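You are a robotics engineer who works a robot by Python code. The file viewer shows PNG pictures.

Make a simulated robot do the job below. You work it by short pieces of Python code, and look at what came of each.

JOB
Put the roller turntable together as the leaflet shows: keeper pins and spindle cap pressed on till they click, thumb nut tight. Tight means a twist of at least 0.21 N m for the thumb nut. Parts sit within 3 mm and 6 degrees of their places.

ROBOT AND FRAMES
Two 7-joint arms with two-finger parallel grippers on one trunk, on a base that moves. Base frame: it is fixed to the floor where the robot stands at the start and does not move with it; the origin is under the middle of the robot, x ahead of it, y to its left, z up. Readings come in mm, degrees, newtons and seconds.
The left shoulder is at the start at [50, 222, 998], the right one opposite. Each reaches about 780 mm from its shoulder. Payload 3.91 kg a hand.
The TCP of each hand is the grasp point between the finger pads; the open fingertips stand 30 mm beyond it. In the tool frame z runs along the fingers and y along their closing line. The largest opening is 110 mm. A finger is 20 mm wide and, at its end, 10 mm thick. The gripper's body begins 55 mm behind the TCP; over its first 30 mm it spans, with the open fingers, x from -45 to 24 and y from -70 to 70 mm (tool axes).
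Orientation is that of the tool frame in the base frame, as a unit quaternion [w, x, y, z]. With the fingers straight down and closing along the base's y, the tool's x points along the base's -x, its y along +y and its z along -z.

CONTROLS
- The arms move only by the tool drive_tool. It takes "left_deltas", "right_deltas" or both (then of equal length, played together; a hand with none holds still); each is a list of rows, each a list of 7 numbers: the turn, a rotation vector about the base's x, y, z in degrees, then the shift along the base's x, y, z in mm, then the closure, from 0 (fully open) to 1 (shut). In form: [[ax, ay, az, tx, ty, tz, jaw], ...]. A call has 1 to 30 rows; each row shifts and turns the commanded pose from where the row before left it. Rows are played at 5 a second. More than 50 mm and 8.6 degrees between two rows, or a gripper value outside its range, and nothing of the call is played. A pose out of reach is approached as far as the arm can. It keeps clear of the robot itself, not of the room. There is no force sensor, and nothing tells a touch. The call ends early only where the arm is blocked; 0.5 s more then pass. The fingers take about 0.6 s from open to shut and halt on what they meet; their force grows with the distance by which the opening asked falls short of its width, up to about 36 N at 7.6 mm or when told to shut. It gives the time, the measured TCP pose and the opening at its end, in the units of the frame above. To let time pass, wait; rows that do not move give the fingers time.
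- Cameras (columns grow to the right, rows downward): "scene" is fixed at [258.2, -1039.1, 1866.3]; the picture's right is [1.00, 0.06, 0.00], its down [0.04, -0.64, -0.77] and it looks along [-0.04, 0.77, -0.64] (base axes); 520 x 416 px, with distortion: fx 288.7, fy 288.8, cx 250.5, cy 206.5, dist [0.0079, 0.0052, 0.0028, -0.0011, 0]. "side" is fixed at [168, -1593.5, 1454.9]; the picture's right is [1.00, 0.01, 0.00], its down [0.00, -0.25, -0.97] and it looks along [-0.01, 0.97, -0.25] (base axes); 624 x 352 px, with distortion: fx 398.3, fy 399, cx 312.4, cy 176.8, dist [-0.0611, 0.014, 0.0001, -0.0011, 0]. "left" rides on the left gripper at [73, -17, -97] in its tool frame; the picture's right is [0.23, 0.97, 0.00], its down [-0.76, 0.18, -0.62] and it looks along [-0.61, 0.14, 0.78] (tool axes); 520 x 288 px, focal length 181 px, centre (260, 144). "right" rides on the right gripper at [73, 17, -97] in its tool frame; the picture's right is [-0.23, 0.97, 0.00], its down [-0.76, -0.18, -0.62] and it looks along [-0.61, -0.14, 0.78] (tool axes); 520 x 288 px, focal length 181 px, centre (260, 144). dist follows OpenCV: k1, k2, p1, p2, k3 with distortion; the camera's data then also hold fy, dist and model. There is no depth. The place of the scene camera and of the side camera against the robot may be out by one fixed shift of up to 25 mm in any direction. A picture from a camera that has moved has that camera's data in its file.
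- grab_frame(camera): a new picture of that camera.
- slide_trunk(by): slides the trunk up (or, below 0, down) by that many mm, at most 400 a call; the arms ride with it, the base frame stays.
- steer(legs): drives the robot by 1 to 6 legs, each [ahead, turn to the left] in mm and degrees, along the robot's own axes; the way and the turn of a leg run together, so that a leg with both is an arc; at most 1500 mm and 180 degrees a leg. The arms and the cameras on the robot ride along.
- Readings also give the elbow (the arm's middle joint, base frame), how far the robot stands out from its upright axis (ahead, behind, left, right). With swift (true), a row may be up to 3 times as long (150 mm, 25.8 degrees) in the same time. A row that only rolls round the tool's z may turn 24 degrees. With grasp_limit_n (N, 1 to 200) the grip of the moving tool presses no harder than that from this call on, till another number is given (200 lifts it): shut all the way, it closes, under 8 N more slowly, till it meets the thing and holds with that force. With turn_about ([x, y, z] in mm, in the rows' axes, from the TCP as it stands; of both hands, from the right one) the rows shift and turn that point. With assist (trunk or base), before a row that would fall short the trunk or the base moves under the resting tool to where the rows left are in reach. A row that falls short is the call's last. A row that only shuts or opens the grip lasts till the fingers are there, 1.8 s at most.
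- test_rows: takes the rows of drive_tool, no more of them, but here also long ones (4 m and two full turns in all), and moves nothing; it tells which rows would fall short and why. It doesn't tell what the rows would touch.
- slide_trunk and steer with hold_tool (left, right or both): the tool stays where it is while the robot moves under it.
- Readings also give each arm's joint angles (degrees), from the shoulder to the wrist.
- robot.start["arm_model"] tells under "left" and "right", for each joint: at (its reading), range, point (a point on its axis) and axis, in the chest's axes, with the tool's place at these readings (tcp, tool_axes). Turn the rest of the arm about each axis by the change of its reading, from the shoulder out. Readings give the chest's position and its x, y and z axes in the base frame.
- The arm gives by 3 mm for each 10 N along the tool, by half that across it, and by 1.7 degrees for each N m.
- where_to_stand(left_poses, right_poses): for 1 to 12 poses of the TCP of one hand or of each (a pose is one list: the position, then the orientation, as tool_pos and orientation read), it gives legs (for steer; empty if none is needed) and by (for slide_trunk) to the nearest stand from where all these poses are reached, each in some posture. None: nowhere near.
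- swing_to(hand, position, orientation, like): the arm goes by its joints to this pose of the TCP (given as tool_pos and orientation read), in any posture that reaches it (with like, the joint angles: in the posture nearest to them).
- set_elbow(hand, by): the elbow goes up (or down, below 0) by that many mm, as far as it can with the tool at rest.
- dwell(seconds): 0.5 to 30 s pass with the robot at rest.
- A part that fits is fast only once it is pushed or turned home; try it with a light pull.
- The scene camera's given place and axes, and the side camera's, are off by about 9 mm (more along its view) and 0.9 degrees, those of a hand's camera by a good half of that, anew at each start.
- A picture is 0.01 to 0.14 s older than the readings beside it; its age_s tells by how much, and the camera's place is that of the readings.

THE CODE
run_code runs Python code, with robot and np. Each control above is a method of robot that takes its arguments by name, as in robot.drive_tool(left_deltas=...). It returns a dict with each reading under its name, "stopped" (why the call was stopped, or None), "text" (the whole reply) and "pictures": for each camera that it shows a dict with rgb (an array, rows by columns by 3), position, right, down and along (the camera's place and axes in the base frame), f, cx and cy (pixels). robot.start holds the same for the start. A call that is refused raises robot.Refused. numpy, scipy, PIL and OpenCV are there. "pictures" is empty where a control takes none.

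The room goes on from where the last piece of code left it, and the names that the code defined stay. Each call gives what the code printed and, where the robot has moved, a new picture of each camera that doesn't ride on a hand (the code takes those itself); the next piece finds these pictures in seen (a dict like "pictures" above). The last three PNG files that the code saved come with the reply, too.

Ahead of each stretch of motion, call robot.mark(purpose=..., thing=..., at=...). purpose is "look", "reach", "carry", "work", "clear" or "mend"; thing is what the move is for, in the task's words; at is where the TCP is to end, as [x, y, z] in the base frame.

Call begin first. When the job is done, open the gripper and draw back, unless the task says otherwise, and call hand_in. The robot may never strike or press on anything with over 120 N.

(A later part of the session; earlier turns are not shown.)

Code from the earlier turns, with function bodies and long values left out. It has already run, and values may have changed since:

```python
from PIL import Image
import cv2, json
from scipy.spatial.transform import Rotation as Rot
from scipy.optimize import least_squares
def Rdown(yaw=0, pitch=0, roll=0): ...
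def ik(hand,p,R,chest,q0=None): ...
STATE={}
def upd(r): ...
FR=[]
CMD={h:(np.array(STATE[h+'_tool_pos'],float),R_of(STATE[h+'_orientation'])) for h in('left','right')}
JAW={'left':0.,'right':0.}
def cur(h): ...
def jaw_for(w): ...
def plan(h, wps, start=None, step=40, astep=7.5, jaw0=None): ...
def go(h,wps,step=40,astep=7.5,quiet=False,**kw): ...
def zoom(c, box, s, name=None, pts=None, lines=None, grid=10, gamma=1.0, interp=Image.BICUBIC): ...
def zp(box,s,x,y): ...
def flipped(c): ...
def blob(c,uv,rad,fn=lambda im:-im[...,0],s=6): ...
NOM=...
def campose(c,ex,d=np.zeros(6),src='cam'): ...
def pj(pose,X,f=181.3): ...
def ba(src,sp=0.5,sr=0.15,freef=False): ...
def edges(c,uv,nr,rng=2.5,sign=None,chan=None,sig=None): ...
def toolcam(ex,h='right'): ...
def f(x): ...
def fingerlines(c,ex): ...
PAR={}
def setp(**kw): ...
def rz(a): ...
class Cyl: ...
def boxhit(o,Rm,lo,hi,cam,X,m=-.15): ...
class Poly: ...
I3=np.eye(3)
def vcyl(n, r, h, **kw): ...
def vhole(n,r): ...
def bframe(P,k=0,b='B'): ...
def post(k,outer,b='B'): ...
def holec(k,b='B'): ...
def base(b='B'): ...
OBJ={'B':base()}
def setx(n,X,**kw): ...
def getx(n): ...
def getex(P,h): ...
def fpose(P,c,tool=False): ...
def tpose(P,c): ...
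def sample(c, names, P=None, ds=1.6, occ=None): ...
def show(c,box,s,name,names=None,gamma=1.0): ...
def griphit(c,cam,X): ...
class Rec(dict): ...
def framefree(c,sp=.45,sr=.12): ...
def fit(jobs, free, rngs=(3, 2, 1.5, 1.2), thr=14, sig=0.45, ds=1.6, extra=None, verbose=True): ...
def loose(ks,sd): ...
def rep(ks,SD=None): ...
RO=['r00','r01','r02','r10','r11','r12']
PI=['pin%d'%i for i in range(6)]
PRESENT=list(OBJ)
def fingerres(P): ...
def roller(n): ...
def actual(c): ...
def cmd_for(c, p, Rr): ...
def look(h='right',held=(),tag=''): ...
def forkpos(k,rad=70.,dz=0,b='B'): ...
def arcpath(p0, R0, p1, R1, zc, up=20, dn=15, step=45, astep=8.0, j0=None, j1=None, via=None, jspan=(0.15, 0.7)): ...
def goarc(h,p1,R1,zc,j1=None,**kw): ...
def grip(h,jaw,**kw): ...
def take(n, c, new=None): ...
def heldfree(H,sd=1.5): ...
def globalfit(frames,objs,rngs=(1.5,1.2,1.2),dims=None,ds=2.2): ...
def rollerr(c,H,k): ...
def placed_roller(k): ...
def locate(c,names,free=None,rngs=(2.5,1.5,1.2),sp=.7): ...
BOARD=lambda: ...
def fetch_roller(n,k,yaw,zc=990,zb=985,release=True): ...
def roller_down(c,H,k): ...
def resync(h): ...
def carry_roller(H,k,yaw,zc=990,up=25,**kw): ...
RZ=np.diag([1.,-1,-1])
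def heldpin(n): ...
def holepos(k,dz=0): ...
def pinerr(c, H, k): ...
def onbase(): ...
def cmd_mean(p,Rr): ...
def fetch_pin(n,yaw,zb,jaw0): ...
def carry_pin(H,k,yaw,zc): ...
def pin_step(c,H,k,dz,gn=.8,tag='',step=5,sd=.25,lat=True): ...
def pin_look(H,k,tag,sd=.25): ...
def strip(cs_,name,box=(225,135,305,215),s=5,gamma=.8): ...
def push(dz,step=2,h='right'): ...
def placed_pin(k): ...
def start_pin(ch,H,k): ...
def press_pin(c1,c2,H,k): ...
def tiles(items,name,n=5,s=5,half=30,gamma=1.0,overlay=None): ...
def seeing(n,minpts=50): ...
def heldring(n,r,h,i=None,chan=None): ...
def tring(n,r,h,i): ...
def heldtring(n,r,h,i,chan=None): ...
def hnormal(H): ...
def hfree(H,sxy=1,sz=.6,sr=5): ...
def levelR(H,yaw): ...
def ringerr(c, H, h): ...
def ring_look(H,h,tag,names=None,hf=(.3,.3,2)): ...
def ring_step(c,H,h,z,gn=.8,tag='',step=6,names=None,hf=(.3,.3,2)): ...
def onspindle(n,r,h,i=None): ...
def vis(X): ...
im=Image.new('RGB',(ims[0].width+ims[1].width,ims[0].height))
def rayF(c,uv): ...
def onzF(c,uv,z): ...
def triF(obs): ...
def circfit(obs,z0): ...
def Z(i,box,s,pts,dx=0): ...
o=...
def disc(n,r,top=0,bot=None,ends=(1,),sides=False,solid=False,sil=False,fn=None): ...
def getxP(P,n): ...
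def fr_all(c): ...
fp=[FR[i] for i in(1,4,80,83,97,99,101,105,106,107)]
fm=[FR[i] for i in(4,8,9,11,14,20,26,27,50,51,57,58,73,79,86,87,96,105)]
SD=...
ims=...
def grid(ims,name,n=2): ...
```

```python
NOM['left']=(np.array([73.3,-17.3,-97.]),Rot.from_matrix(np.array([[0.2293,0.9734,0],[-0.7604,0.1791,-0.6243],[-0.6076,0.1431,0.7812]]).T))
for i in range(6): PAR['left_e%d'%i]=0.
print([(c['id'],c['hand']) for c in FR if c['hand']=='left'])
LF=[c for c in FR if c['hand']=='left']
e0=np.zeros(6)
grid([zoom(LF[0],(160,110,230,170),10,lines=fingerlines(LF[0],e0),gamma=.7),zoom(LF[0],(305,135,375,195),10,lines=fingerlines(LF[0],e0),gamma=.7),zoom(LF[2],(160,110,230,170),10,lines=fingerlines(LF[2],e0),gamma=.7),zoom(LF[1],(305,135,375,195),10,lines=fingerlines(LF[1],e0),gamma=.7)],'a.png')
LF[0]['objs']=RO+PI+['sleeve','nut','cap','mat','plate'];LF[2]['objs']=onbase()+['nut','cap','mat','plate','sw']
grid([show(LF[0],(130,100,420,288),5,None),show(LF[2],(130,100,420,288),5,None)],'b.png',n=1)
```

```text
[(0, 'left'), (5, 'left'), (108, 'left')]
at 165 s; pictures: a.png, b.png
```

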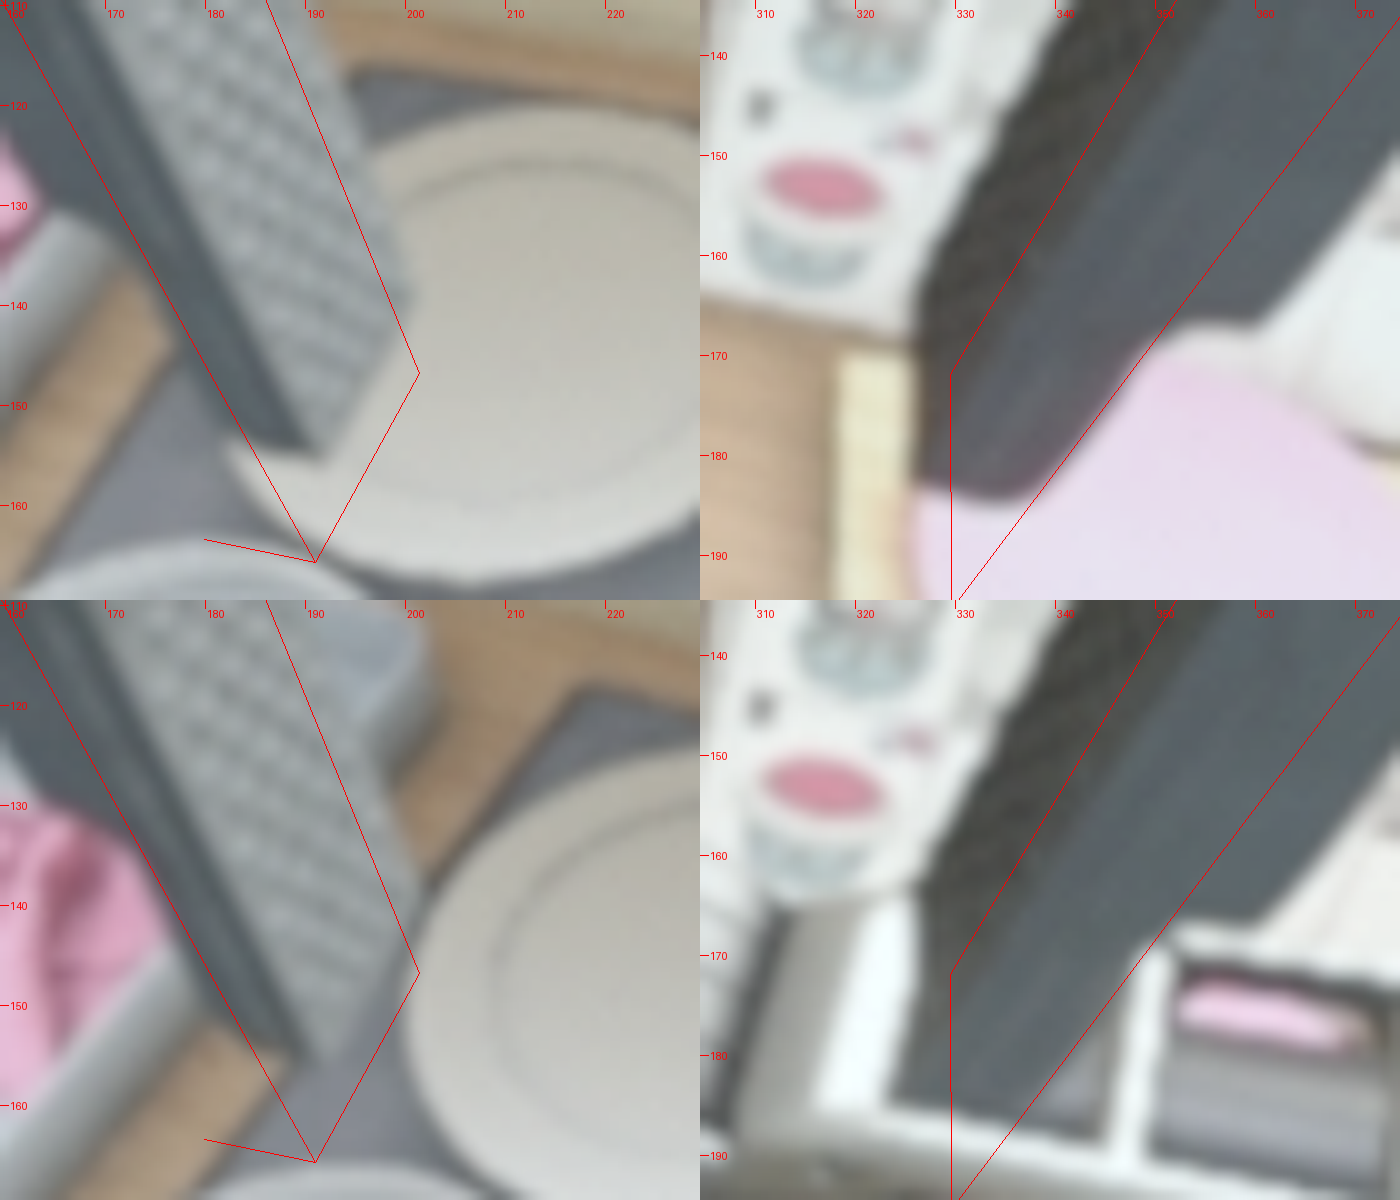

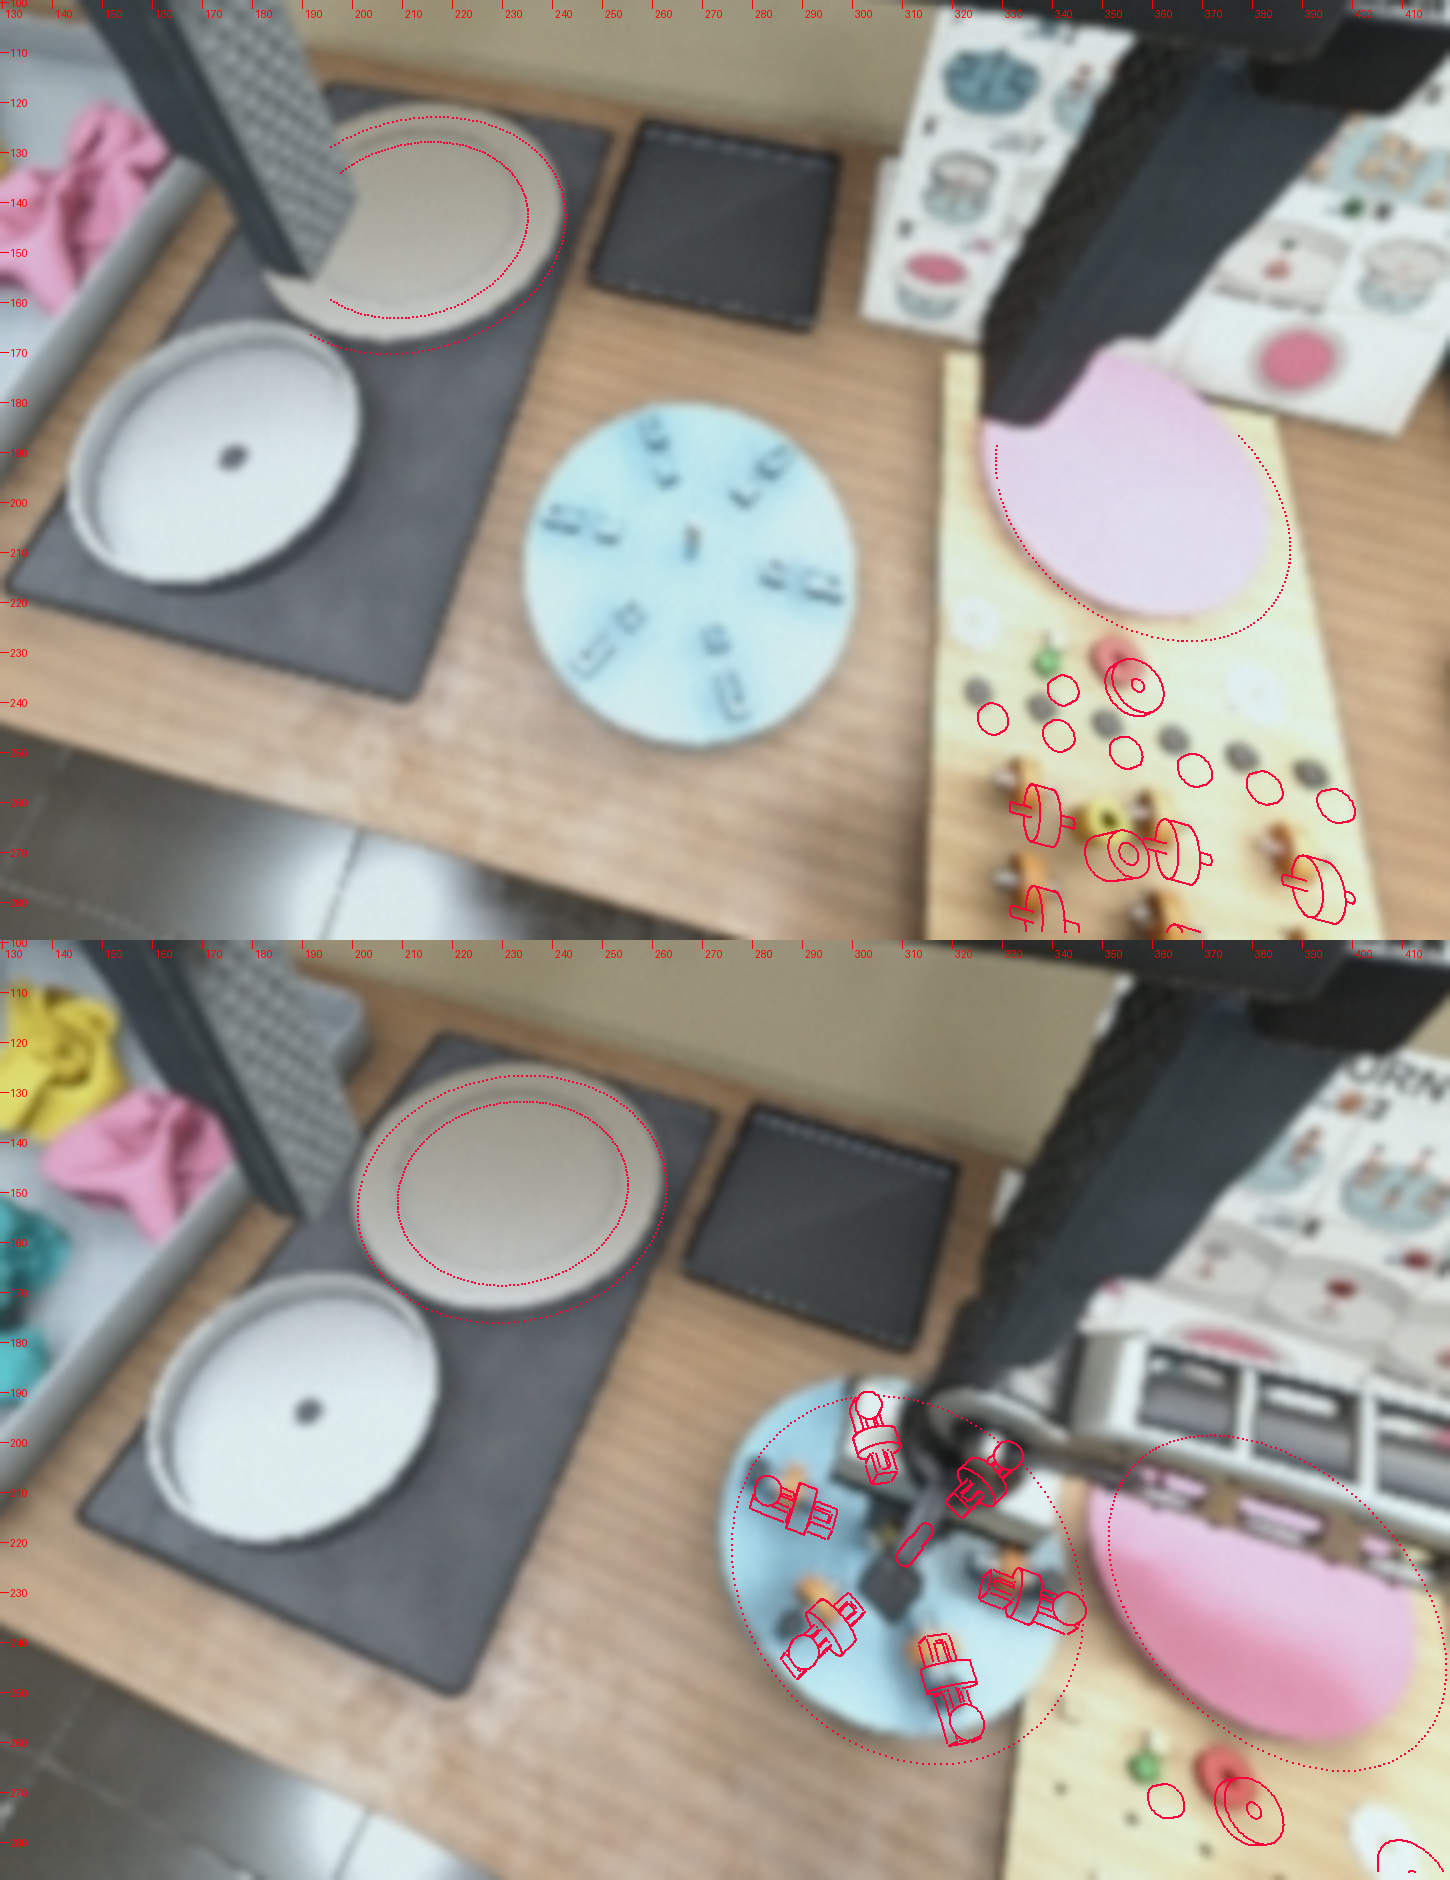

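```python
LEX=['left_e%d'%i for i in range(6)]
FTL=[((-10,55),(201,138.5)),((10,55),(192,155.7)),((-10,-55),(326,163)),((10,-55),(326,182.5))]
def fingerresL(P):
    ps=toolcam(getex(P,'left'),'left');r=[]
    for (a_,b_),uv in FTL: r+=list(pj(ps,[a_/10*9.64,b_+np.sign(b_)*1.1,30])[0]-uv)
    return np.array(r)/.6
pp={'pin0':(704,480),'pin1':(794,501),'pin2':(885,524),'pin3':(979,546),'pin4':(1073,570),'pin5':(1170,595)}
ob=[(FR[0],getx(k)-[0,0,3.8],zp((225,170),7,*v)) for k,v in pp.items()]+[(FR[0],getx('nut'),zp((225,170),7,902,432)),(FR[0],getx('sleeve'),zp((225,170),7,888,658))]
def f(x):
    for k,v in zip(LEX,x): PAR[k]=v
    r=[(pj(fpose(PAR,c),X)[0]-uv)/.5 for c,X,uv in ob]
    return np.r_[np.ravel(r),fingerresL(PAR),x/[6,6,6,1,1,1]]
s=least_squares(f,np.zeros(6));f(s.x);rep(LEX);print(np.round(s.fun,1))
setx('drum',[775,595,890],rx=0,ry=0);setp(dr_r=104,dr_i=98,dr_h=35,dr_f=32,dr_hole=11.5)
def drumobj(n,tool=False):
    fr=lambda P:(getxP(P,n),cv2.Rodrigues(np.radians([P[n+'_rx'],P[n+'_ry'],0.]))[0]@(RZ if tool else I3))
    class Tub(Cyl):
        def hit(s,P,cam,X,m=-.15):
            o,Rm=fr(P);c_=Rm.T@(cam-o);Xl=(X-o)@Rm;t=np.linspace(0,1,260)[None,:,None];d=Xl-c_;L_=np.linalg.norm(d,axis=1)[:,None,None]
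            Q=Xl[:,None,:]-d[:,None,:]/L_*(.8+t*260);r=np.hypot(Q[...,0],Q[...,1]);z=Q[...,2]
            wall=(r>P['dr_i']-m)&(r<P['dr_r']+m)&(z<m)&(z>-P['dr_h']-m);flo=(r>P['dr_hole']-m)&(r<P['dr_r']+m)&(z<-P['dr_f']+m)&(z>-P['dr_h']-m)
            return (wall|flo).any(1)
    return [Tub(lambda P:(*fr(P),P['dr_r'],-P['dr_h'],0)),Cyl(lambda P:(*fr(P),P['dr_i'],-P['dr_f'],0),sides=False,solid=False),Cyl(lambda P:(*fr(P),P['dr_hole'],-P['dr_h'],-P['dr_f']),ends=(1,),sides=False,solid=False)]
OBJ['drum']=drumobj('drum')
FR[108]['mask']=lambda uv:(uv[:,0]>295)&(uv[:,1]<232)
FR[5]['objs']=['plate']
jobs=[(FR[0],PI+['nut','cap','mat','plate']),(FR[5],['plate']),(FR[108],['B','K1','K2','K3','nut','cap','mat','plate'])]
SD=fit(jobs,{**{k:(0,6 if i<3 else 1) for i,k in enumerate(LEX)},**framefree(FR[0]),**framefree(FR[5]),**framefree(FR[108])},rngs=(2.5,2,1.5,1.5),thr=8,ds=3,extra=fingerresL);rep(LEX,SD)
for i in(0,5,108,1,97,98,99,4):
    if 'drum' not in FR[i]['objs']: FR[i]['objs']=FR[i]['objs']+['drum']
grid([show(FR[0],(130,150,230,230),7,None,names=['drum','plate']),show(FR[108],(140,150,240,230),7,None,names=['drum','plate']),show(FR[1],(0,208,100,288),7,None,names=['drum']),show(FR[97],(0,195,100,288),6,None,names=['drum'])],'a.png')
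```

```text
left_e0=9.09 left_e1=-1.73 left_e2=-1.81 left_e3=0.54 left_e4=0.36 left_e5=0.32
[-0.  -0.3 -0.   0.   0.1 -0.1 -0.1  0.2  0.1  0.1  0.  -0.3  0.1  0.1 -0.1  0.2  0.4  0.3 -0.3 -0.2  0.  -1.  -0.1  0.9  1.5 -0.3 -0.3  0.5  0.4  0.3]
n 2078 med 0.2
left_e0=9.49±0.37 left_e1=-2.04±0.38 left_e2=-2.90±0.39 left_e3=0.45±0.08 left_e4=0.36±0.08 left_e5=0.24±0.08
at 165 s; pictures: a.png
```

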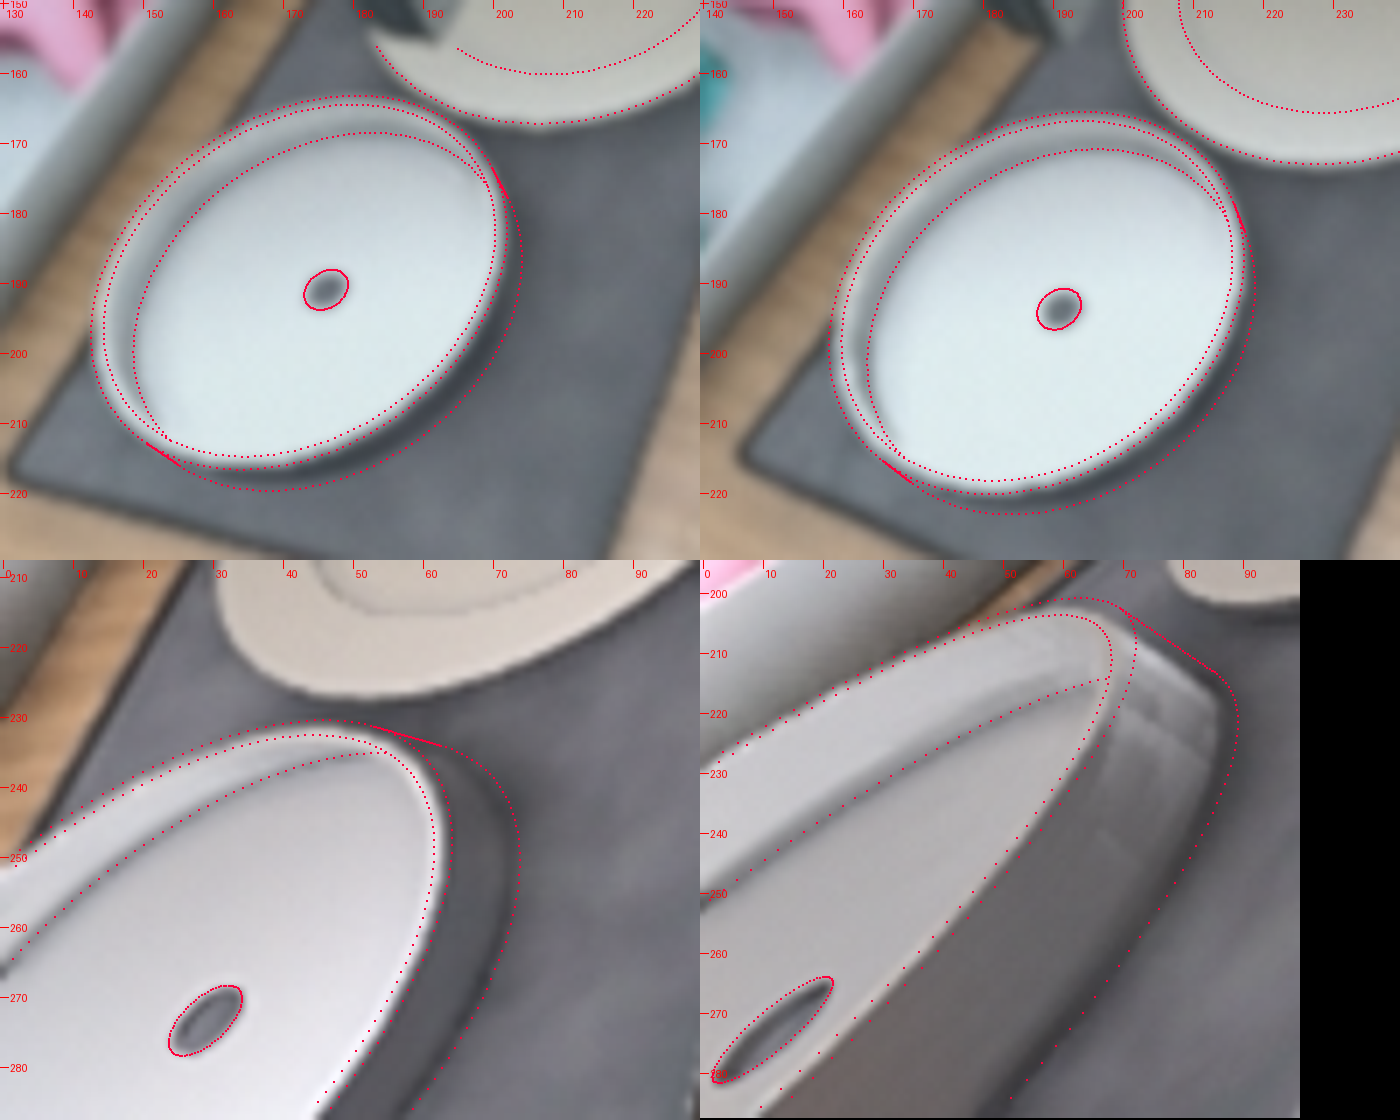

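```python
setp(dr_r=100.5,dr_i=96,dr_h=36)
SD=fit([(FR[i],['drum']) for i in(0,5,108,1,97,98,99,4)],loose(['drum_x','drum_y','drum_z','dr_r','dr_i','dr_h','dr_f','dr_hole'],2),rngs=(2,1.5,1.2,1.2),thr=10,ds=4);rep(list(SD),SD)
resync('left')
for yaw in(-90,90):
    g=getx('drum')+[-98,0,1];pl=np.r_[getx('B')[:2]+[-98,0],968]
    W=[(g+[0,0,120],Rdown(yaw),.8),(g,None),(g+[0,0,130],None),(pl+[0,0,50],None),(pl,None)]
    rows=plan('left',W,step=200,astep=30)[0]
    print(yaw,len(rows),robot.test_rows(left_deltas=rows)['text'])
ch_=np.array(STATE['chest position']);Rc=np.array(STATE['chest axes']).T
def ik2(hand,p,R,chest,Rc,q0=None):
    return ik(hand,Rc.T@(np.array(p)-chest),Rot.from_matrix(Rc.T)*R,np.zeros(3),q0)
for yaw in(-90,0,90): print(yaw,ik2('left',g,Rdown(yaw),ch_,Rc),ik2('left',pl,Rdown(yaw),ch_,Rc))
```

```text
n 2695 med 0.3
drum_x=774.00±0.09 drum_y=594.32±0.18 drum_z=890.44±0.11 dr_r=101.26±0.09 dr_i=101.13±0.10 dr_h=32.76±0.17 dr_f=36.08±0.23 dr_hole=9.72±0.41
-90 10 left hand would fall short: row 2, 3, 4, 5, 6, 7, 8, 9, 10 (row 2: joint 6, 7 at its end (1 is at the shoulder); short by 18.0 mm and 3.0 degrees; another posture of the arm reaches the last pose; with assist the robot looks for a place from which the rows are in reach)
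90 9 left hand would fall short: row 8 (row 8: the arm would meet the other arm; short by 12.0 mm and 0.0 degrees; another posture of the arm reaches the last pose; with assist the robot looks for a place from which the rows are in reach)
-90 (array([ 41.8,  88.6, -63.4, 105.7, -97.2,  69.5,  99.9]), np.float64(2.8455136099466452e-05)) (array([  66.2,   19.9,  -74.4,  115.8, -107.6,  105.5,  172. ]), np.float64(0.002311647506737225))
0 (array([  54.6,   88.7,  -76.5,  105.7,  -97. ,   69.2, -170.1]), np.float64(0.001110243990262557)) (array([  95.1,   20.6, -102.9,  115.8,  -90.5,   77.9,  -93.6]), np.float64(3.2838472878764e-05))
90 (array([ 42. ,  88.6, -63.6, 105.7, -97.2,  69.5, -80.1]), np.float64(2.2769694514867283e-05)) (array([  95.1,   20.6, -102.9,  115.8,  -90.5,   77.9,   -3.6]), np.float64(3.521028525314214e-05))
at 165 s; pictures: scene, side
```

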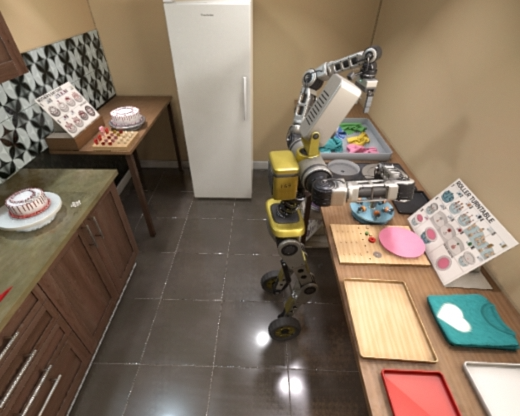

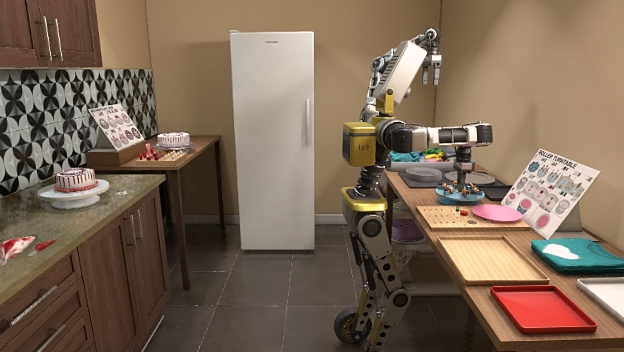

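```python
setp(dr_r=101,dr_i=97,dr_h=35,dr_f=32.5,dr_hole=11.3)
def go2(Wl,Wr,step=45,astep=8.3,align='start',quiet=False,test=True,**kw):
    rl,el,jl=plan('left',Wl,step=step,astep=astep);rr,er,jr=plan('right',Wr,step=step,astep=astep);n=max(len(rl),len(rr))
    rl=rl+[[0.]*6+[jl]]*(n-len(rl));rr=rr+[[0.]*6+[jr]]*(n-len(rr))
    if test:
        t=robot.test_rows(left_deltas=rl[:30],right_deltas=rr[:30])['text']
        if 'every row' not in t: raise Exception(t)
    for i in range(0,n,30):
        r=upd(robot.drive_tool(left_deltas=rl[i:i+30],right_deltas=rr[i:i+30],**kw))
        if r['stopped']: print('STOPPED',r['text']);break
    for h,e,j in(('left',el,jl),('right',er,jr)):
        JAW[h]=j;p,Rr=cur(h);CMD[h]=(p,Rr) if r['stopped'] else e
        if not quiet: print(f"t={r['time']} {h} pos {p} err {p-e[0]} rot {np.round(np.degrees((Rr*e[1].inv()).as_rotvec()),2).tolist()} w={STATE[h+'_grip_width']} q={np.array(STATE[h+'_joint angles'])}")
    return r
PAR['Sww_top']=901.6;PAR['Ssl_top']=901.6+PAR['sl_h'];OBJ['Ssl']=onspindle('Ssl','sl_r','sl_h','sl_i');PRESENT+=['Ssl','drum','plate','mat']
robot.mark(purpose='clear',thing='sleeve',at=(CMD['right'][0]+[0,0,55]).tolist())
grip('right',jaw_for(34),quiet=True)
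gsw=getx('sw')+[0,0,28.0];BIAS=np.array([-.3,.6,.6])
p,Rr=cmd_mean(gsw,Rdown(0))
Wr=arcpath(*CMD['right'],p+[0,0,16],Rr,1008,up=55,dn=15,j0=JAW['right'],j1=jaw_for(44))
gd=getx('drum')+[-99,0,1]
robot.mark(purpose='reach',thing='drum',at=gd.tolist())
Wl=[(np.array([690,520,1130.]),Rdown(70),jaw_for(50)),(gd+[0,-8,110],Rdown(90),jaw_for(26)),(gd+[0,0,55],Rdown(90),None,30)]
go2(Wl,Wr)
cl=look('left',tag='pre drum');cr=look(tag='pre sw')
show(cl,(0,40,520,288),3,'a.png');show(cr,(100,90,420,288),4.5,'b.png')
```

```text
t=169.4 left pos [676.1 594.5 946.5] err [1.1 0.2 0.1] rot [-0.16, 0.32, 0.16] w=26.4 q=[ 125.1   92.1 -136.1  108.5  -94.6   80.3  -80.8]
t=169.4 right pos [ 779.8 -135.3  913.6] err [ 0.6 -1.2  1. ] rot [-0.16, -0.02, 0.23] w=44.1 q=[  94.9   70.6 -116.5  125.5 -101.8   71.4 -115.4]
at 169 s; pictures: scene, side, a.png, b.png
```

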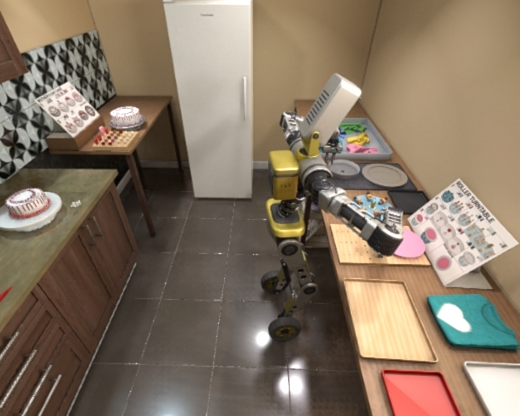

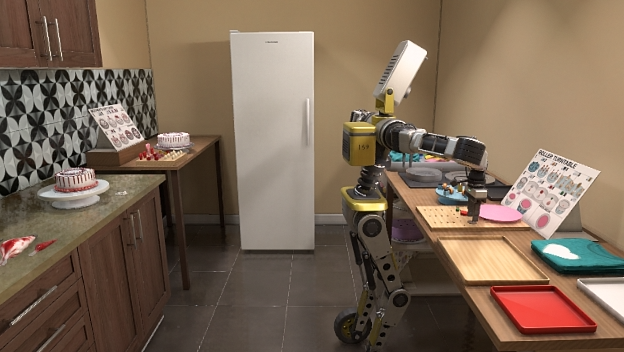

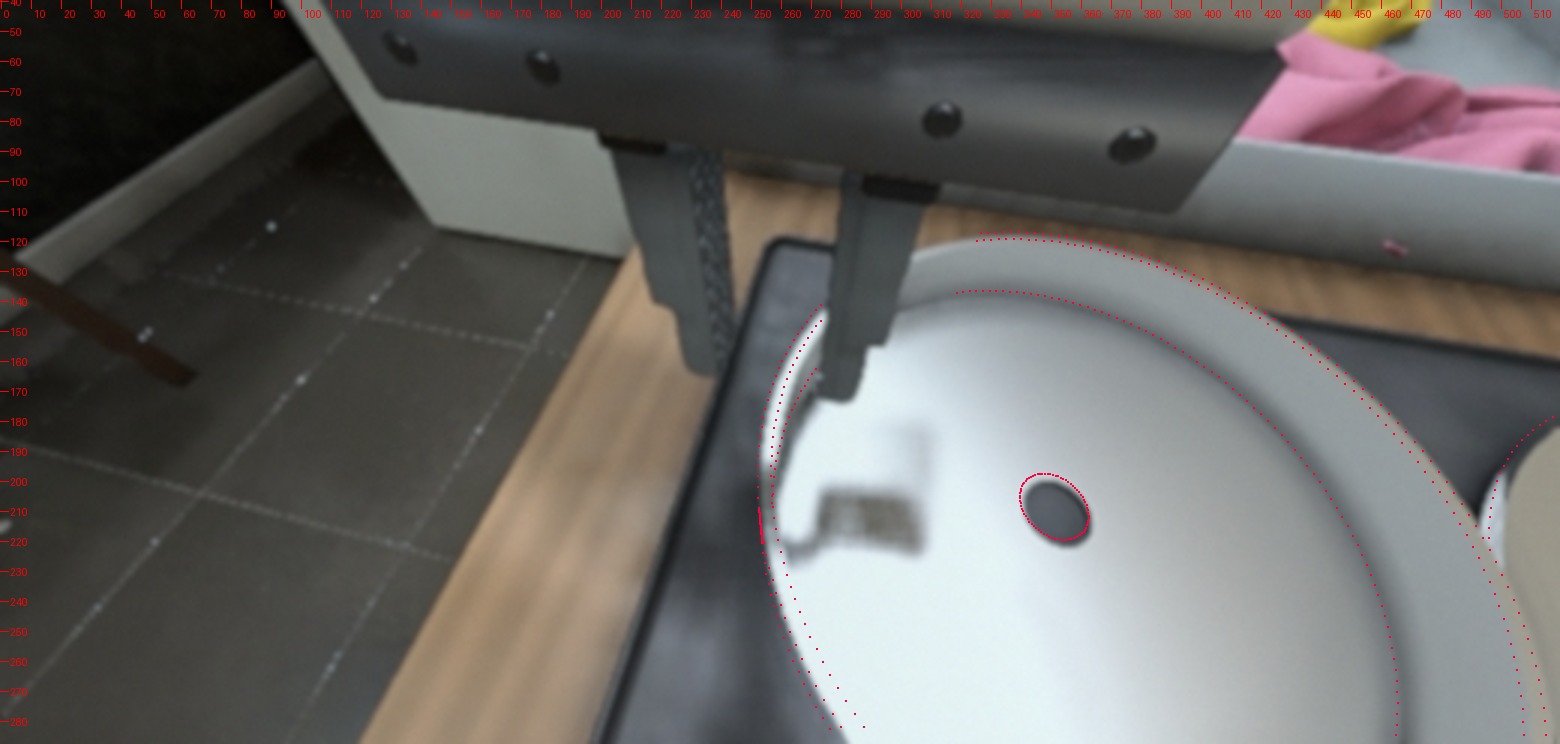

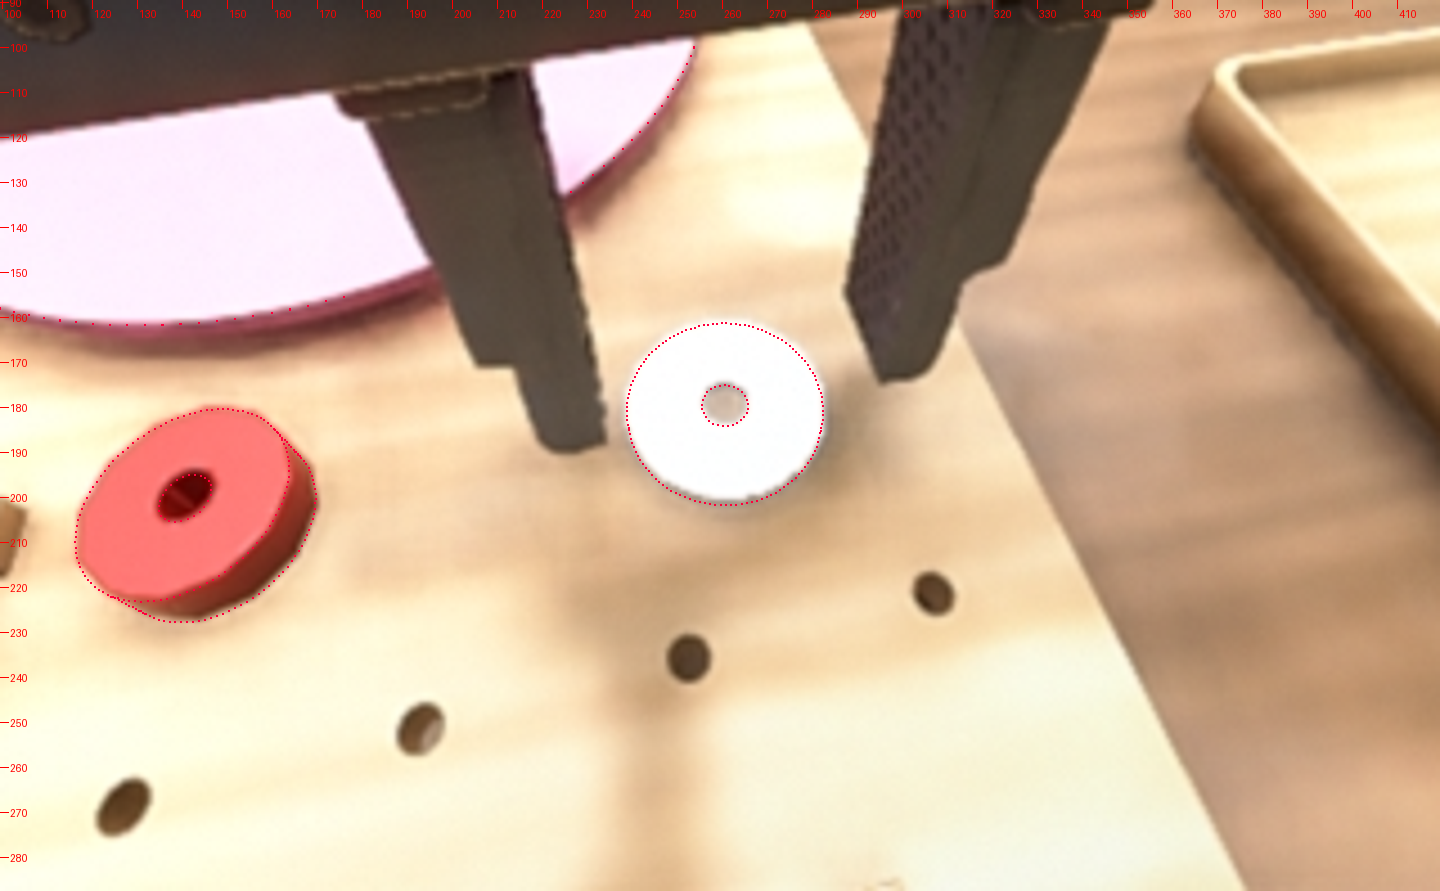

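```python
def drumobj2(n,tool=False):
    o=drumobj(n,tool);fr=lambda P:(getxP(P,n),cv2.Rodrigues(np.radians([P[n+'_rx'],P[n+'_ry'],0.]))[0]@(RZ if tool else I3))
    o[0].sil=True;o[1].ends=(0,);o[1].wt=0.;o[2].wt=2.
    return o
OBJ['drum']=drumobj2('drum')
zoom(cl,(215,130,305,230),9,'c.png',gamma=.8,lines=fingerlines(cl,getex(PAR,'left')))
jobs=[(FR[0],PI+['nut','cap','mat','plate','drum']),(FR[5],['plate','drum']),(FR[108],['B','K1','K2','K3','nut','cap','mat','plate','drum']),(cl,['drum','plate'])]+[(FR[i],['drum','plate']) for i in(1,97,98,99,4,105,80)]
free={**{k:(0,6 if i<3 else 1) for i,k in enumerate(LEX)},**loose(['drum_x','drum_y','drum_z','dr_r','dr_h','dr_f','dr_hole','plate_x','plate_y','plate_z','pl_r','pl_i'],2)}
for c in(FR[0],FR[5],FR[108],cl,FR[1]): free.update(framefree(c))
SD=fit(jobs,free,rngs=(3,2,1.5,1.5),thr=8,ds=3,extra=fingerresL);rep(list(SD)[:18],SD)
PAR['dr_i']=PAR['dr_r']-4
show(cl,(220,100,520,288),5,'a.png');print(actual(cl)[0]-cl['cmd'][0],np.degrees((actual(cl)[1]*cl['cmd'][1].inv()).as_rotvec()))
```

```text
n 5657 med 0.2
left_e0=9.35±0.35 left_e1=-1.54±0.34 left_e2=-2.68±0.34 left_e3=0.58±0.07 left_e4=0.32±0.08 left_e5=0.14±0.07 drum_x=774.10±0.14 drum_y=594.34±0.36 drum_z=890.37±0.22 dr_r=101.16±0.15 dr_h=32.74±0.28 dr_f=33.08±0.22 dr_hole=10.71±0.11 plate_x=1027.72±0.25 plate_y=552.94±0.35 plate_z=866.13±0.18 pl_r=136.34±0.15 pl_i=101.86±0.15
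[0.5 0.3 0.6] [-0.1  0.4  0.2]
at 169 s; pictures: c.png, a.png
```

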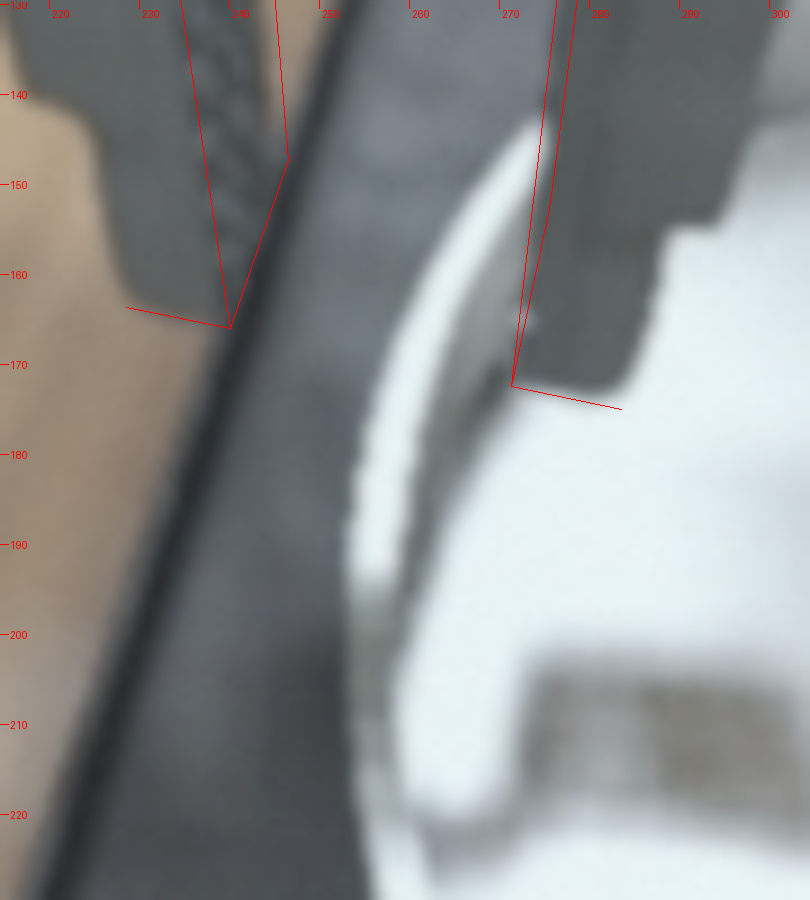

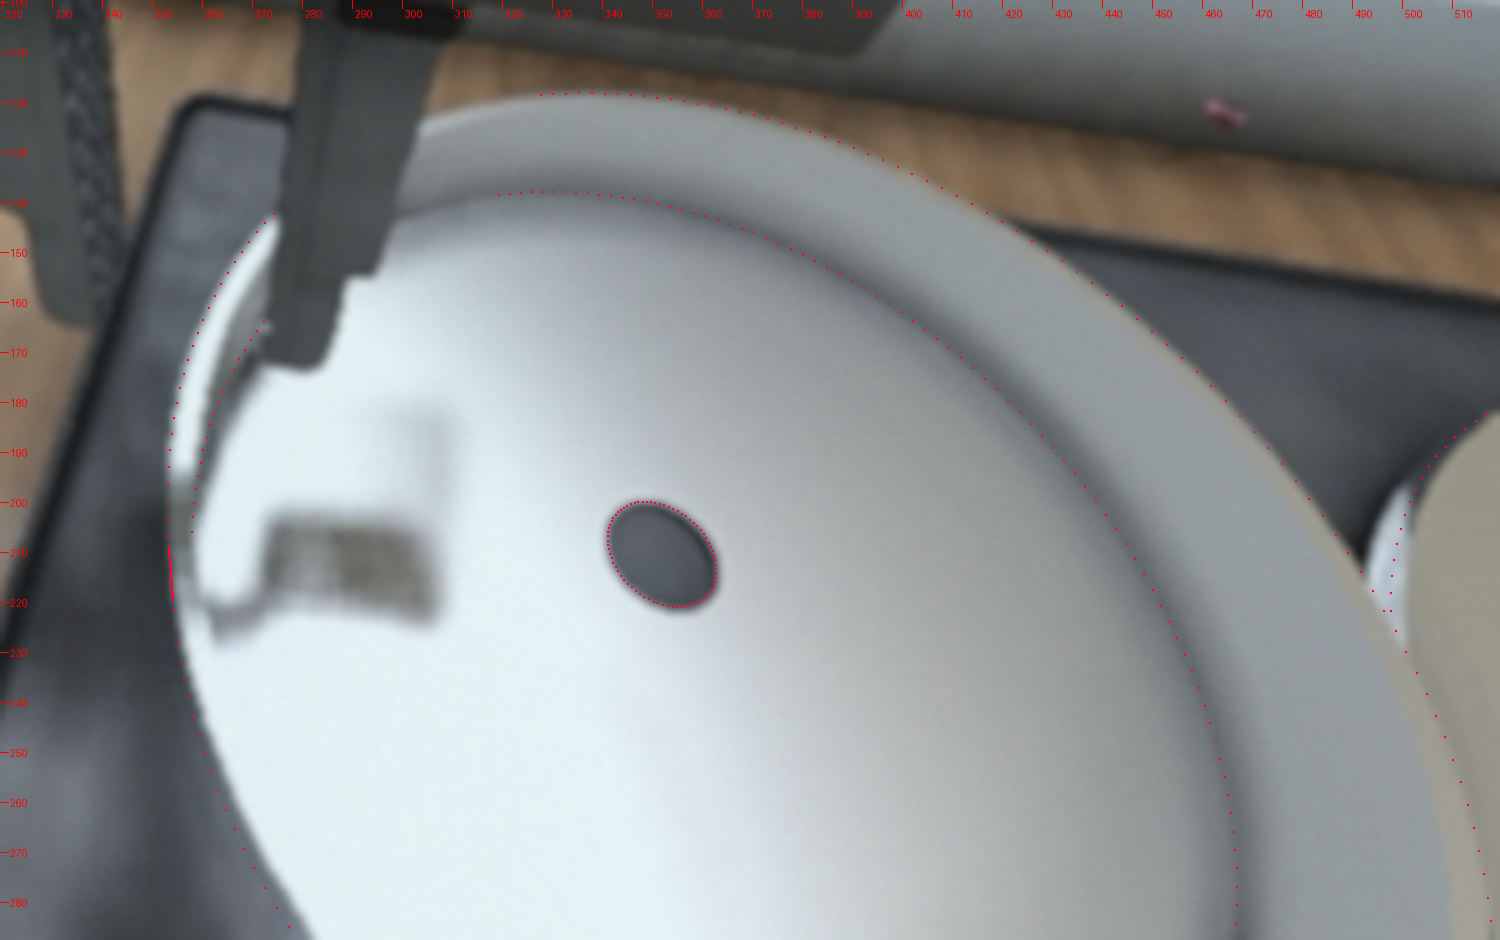

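```python
setp(dr_h=36,dr_f=33,dr_i=96.2,dr_hole=11.0)
gd=getx('drum')+[-98.6,0,1.2]
p,Rr=cmd_for(cl,gd,Rdown(90))
go('left',[(p+[0,0,20],Rr,None,20),(p,Rr,jaw_for(20),10)])
cl1=look('left',tag='grasp drum');locate(cl1,['drum'])
grip('left',1.0,grasp_limit_n=200)
pa,Ra=actual(cl1);H='Hdr';setx(H,Ra.inv().apply(getx('drum')-pa),rx=0,ry=0);OBJ[H]=drumobj2(H,True);PRESENT.remove('drum');print(getx(H))
robot.mark(purpose='carry',thing='drum',at=[734,170,968])
p,Rr=CMD['left'];go('left',[(p+[0,0,10],None,None,5),(p+[0,0,40],None,None,15)])
cl2=look('left',held=[H],tag='drum lifted')
SD=fit([(cl2,[H])],hfree(H,2,2,4),rngs=(6,4,3,2,1.5,1.5),thr=8,ds=3);rep(list(SD),SD)
show(cl2,(220,70,520,288),5,'a.png')
```

```text
t=170.5 left pos [674.7 594.5 892.6] err [-0.3  0.5  1.6] rot err [-0.08, 0.21, 0.21] w=20.1 q=[ 117.2   88.1 -140.6  105.8  -95.8   67.1  -79.9]
 frame 111 grasp drum n 108 good 0.61 d [-1.02, -0.44, 0.25, -0.04, 0.03, -0.04] act-cmd [-0.85, 0.28, 0.87]
t=171.0 left pos [674.3 594.4 892.6] err [-0.7  0.4  1.6] rot err [-0.08, 0.05, -0.03] w=4.3 q=[ 117.2   88.3 -140.6  106.   -96.    67.1  -79.9]
[ -0.3 -99.9   1.7]
t=172.5 left pos [676.2 593.9 931. ] err [ 1.2 -0.1  0. ] rot err [0.0, 0.78, 0.21] w=4.4 q=[ 120.4   91.4 -134.7  108.2  -95.2   77.   -80.6]
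n 106 med 0.74
Hdr_x=-1.77±0.93 Hdr_y=-99.21±0.58 Hdr_z=3.99±0.49 Hdr_rx=0.35±1.04 Hdr_ry=-1.29±1.68
at 172 s; pictures: scene, side, a.png
```

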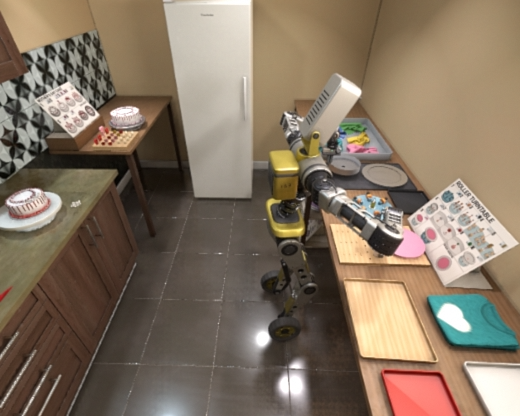

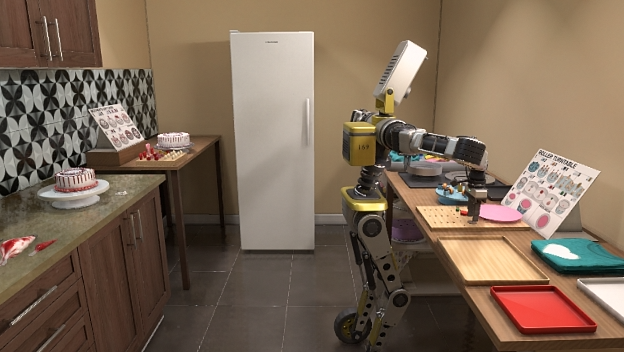

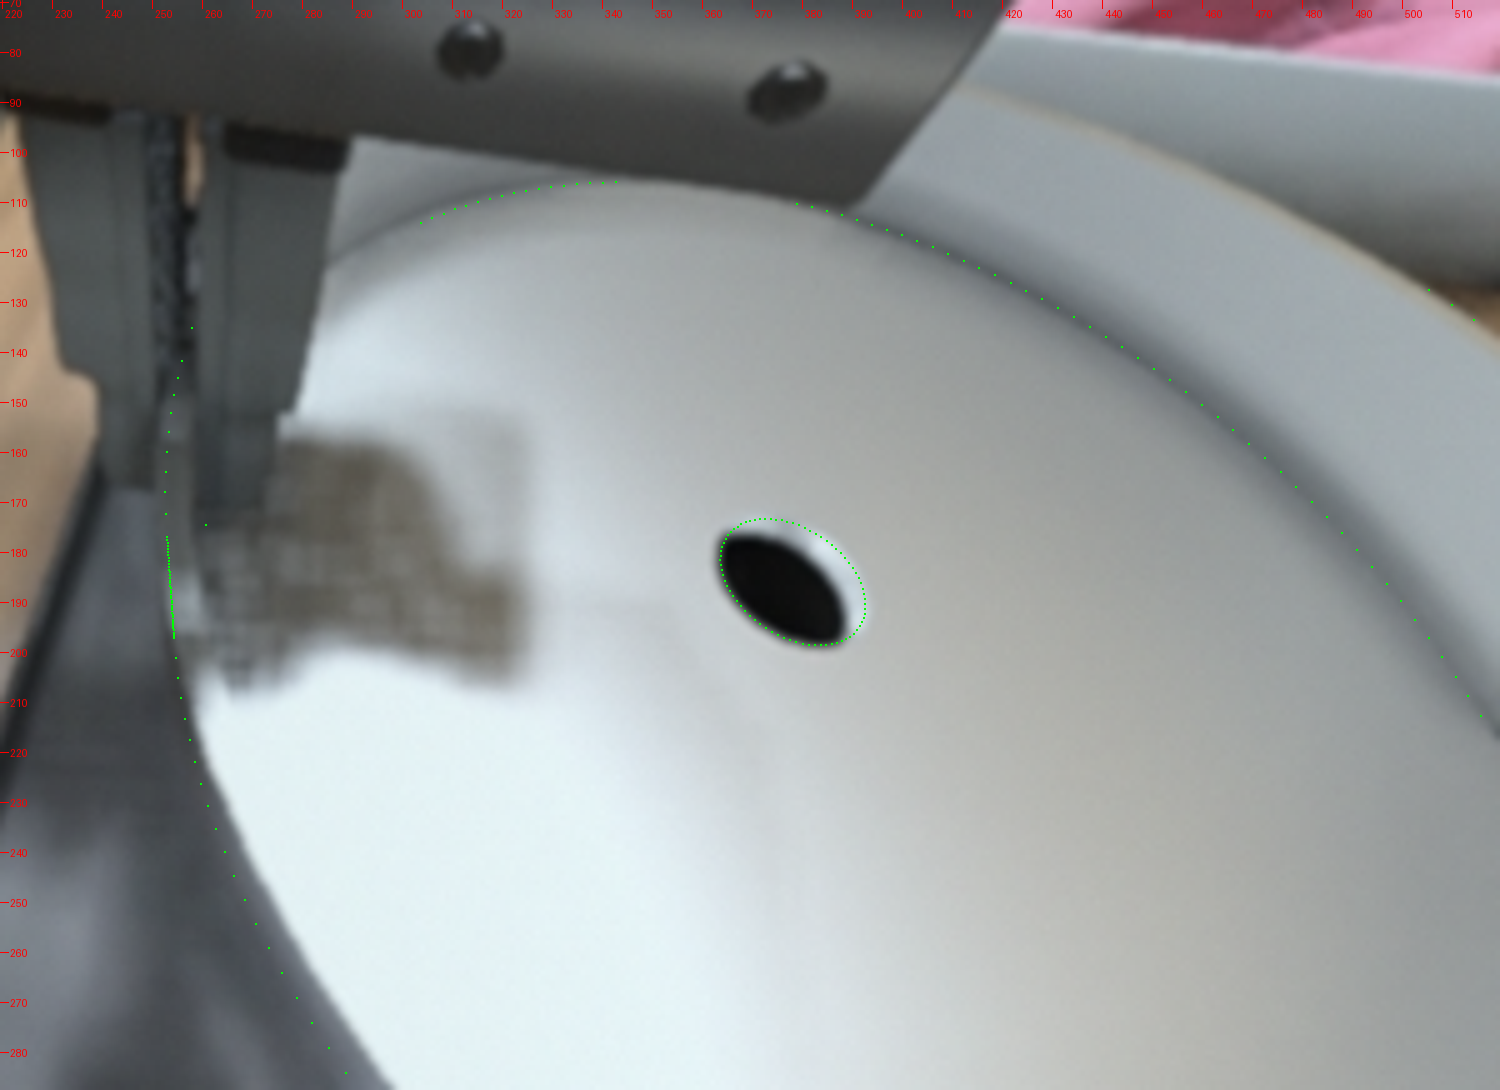

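```python
_gh=griphit
def griphit(c,cam,X):
    if c['hand']=='right': return _gh(c,cam,X)
    w=c['w']/2;uv=pj(toolcam(getex(PAR,'left'),'left'),X)
    h=(uv[:,1]<73+(uv[:,0]-128)*(110-73)/(392-128)+3)&(uv[:,1]<113-(uv[:,0]-394)*1.3)&(uv[:,1]<76+(uv[:,0]-126)*1.1)
    for sg in(1,-1):
        for lo,hi in(([-10,w+.5,-60],[10,w+10.5,30]),([-11,w+3,-60],[11,w+18,12]),([-12,w+3,-60],[12,w+22,-20])):
            ys=sorted([sg*lo[1],sg*hi[1]]);h|=boxhit(np.zeros(3),I3,[lo[0],ys[0],lo[2]],[hi[0],ys[1],hi[2]],cam,X,1.2)
    return h
def drumobj2(n,tool=False):
    o=drumobj(n,tool);o[0].ends=(1,);o[0].sides=False;o[1].ends=(0,);o[1].wt=0.;o[2].wt=2.;o[2].ends=(0,1)
    return o
OBJ[H]=drumobj2(H,True);OBJ['drum']=drumobj2('drum');setp(dr_h=38,dr_hole=11.3)
SD=fit([(cl2,[H])],{**hfree(H,2,2,3),'dr_h':(38,2),'dr_hole':(11.3,.5)},rngs=(4,3,2,1.5,1.5),thr=8,ds=1.5);rep(list(SD),SD)
def drumerr(c):
    pa,Ra=actual(c);n=hnormal(H);X=pa+Ra.apply(getx(H)-n*PAR['dr_h']);return np.r_[X[:2]-getx('B')[:2],X[2]],np.degrees(Ra.apply(n)[:2])
print(drumerr(cl2));show(cl2,(220,70,520,288),5,'b.png')
pa,Ra=actual(cl2);n=Ra.apply(hnormal(H));ax=np.cross(n,[0,0,1.]);Rl=Rot.from_rotvec(ax*.7)*Ra
tgt=np.r_[getx('B')[:2],972]-Rl.apply(getx(H)-hnormal(H)*PAR['dr_h'])
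p,Rr=cmd_for(cl2,tgt,Rl);print(p)
W=arcpath(*CMD['left'],p,Rr,1022,up=0,dn=4,step=38)
t=robot.test_rows(left_deltas=plan('left',W+[(p-[0,0,45],Rr)],astep=8.5)[0])['text'];print(t)
```

```text
n 166 med 0.19
Hdr_x=-1.09±0.27 Hdr_y=-98.02±0.20 Hdr_z=1.42±0.46 Hdr_rx=-0.19±0.36 Hdr_ry=0.07±0.34 dr_h=39.16±0.26 dr_hole=11.18±0.09
(array([-59.1, 424.9, 890.1]), array([0.6, 0.1]))
[ 733.8  169.1 1012.1]
every row is in reach
at 172 s; pictures: scene, side, b.png
```

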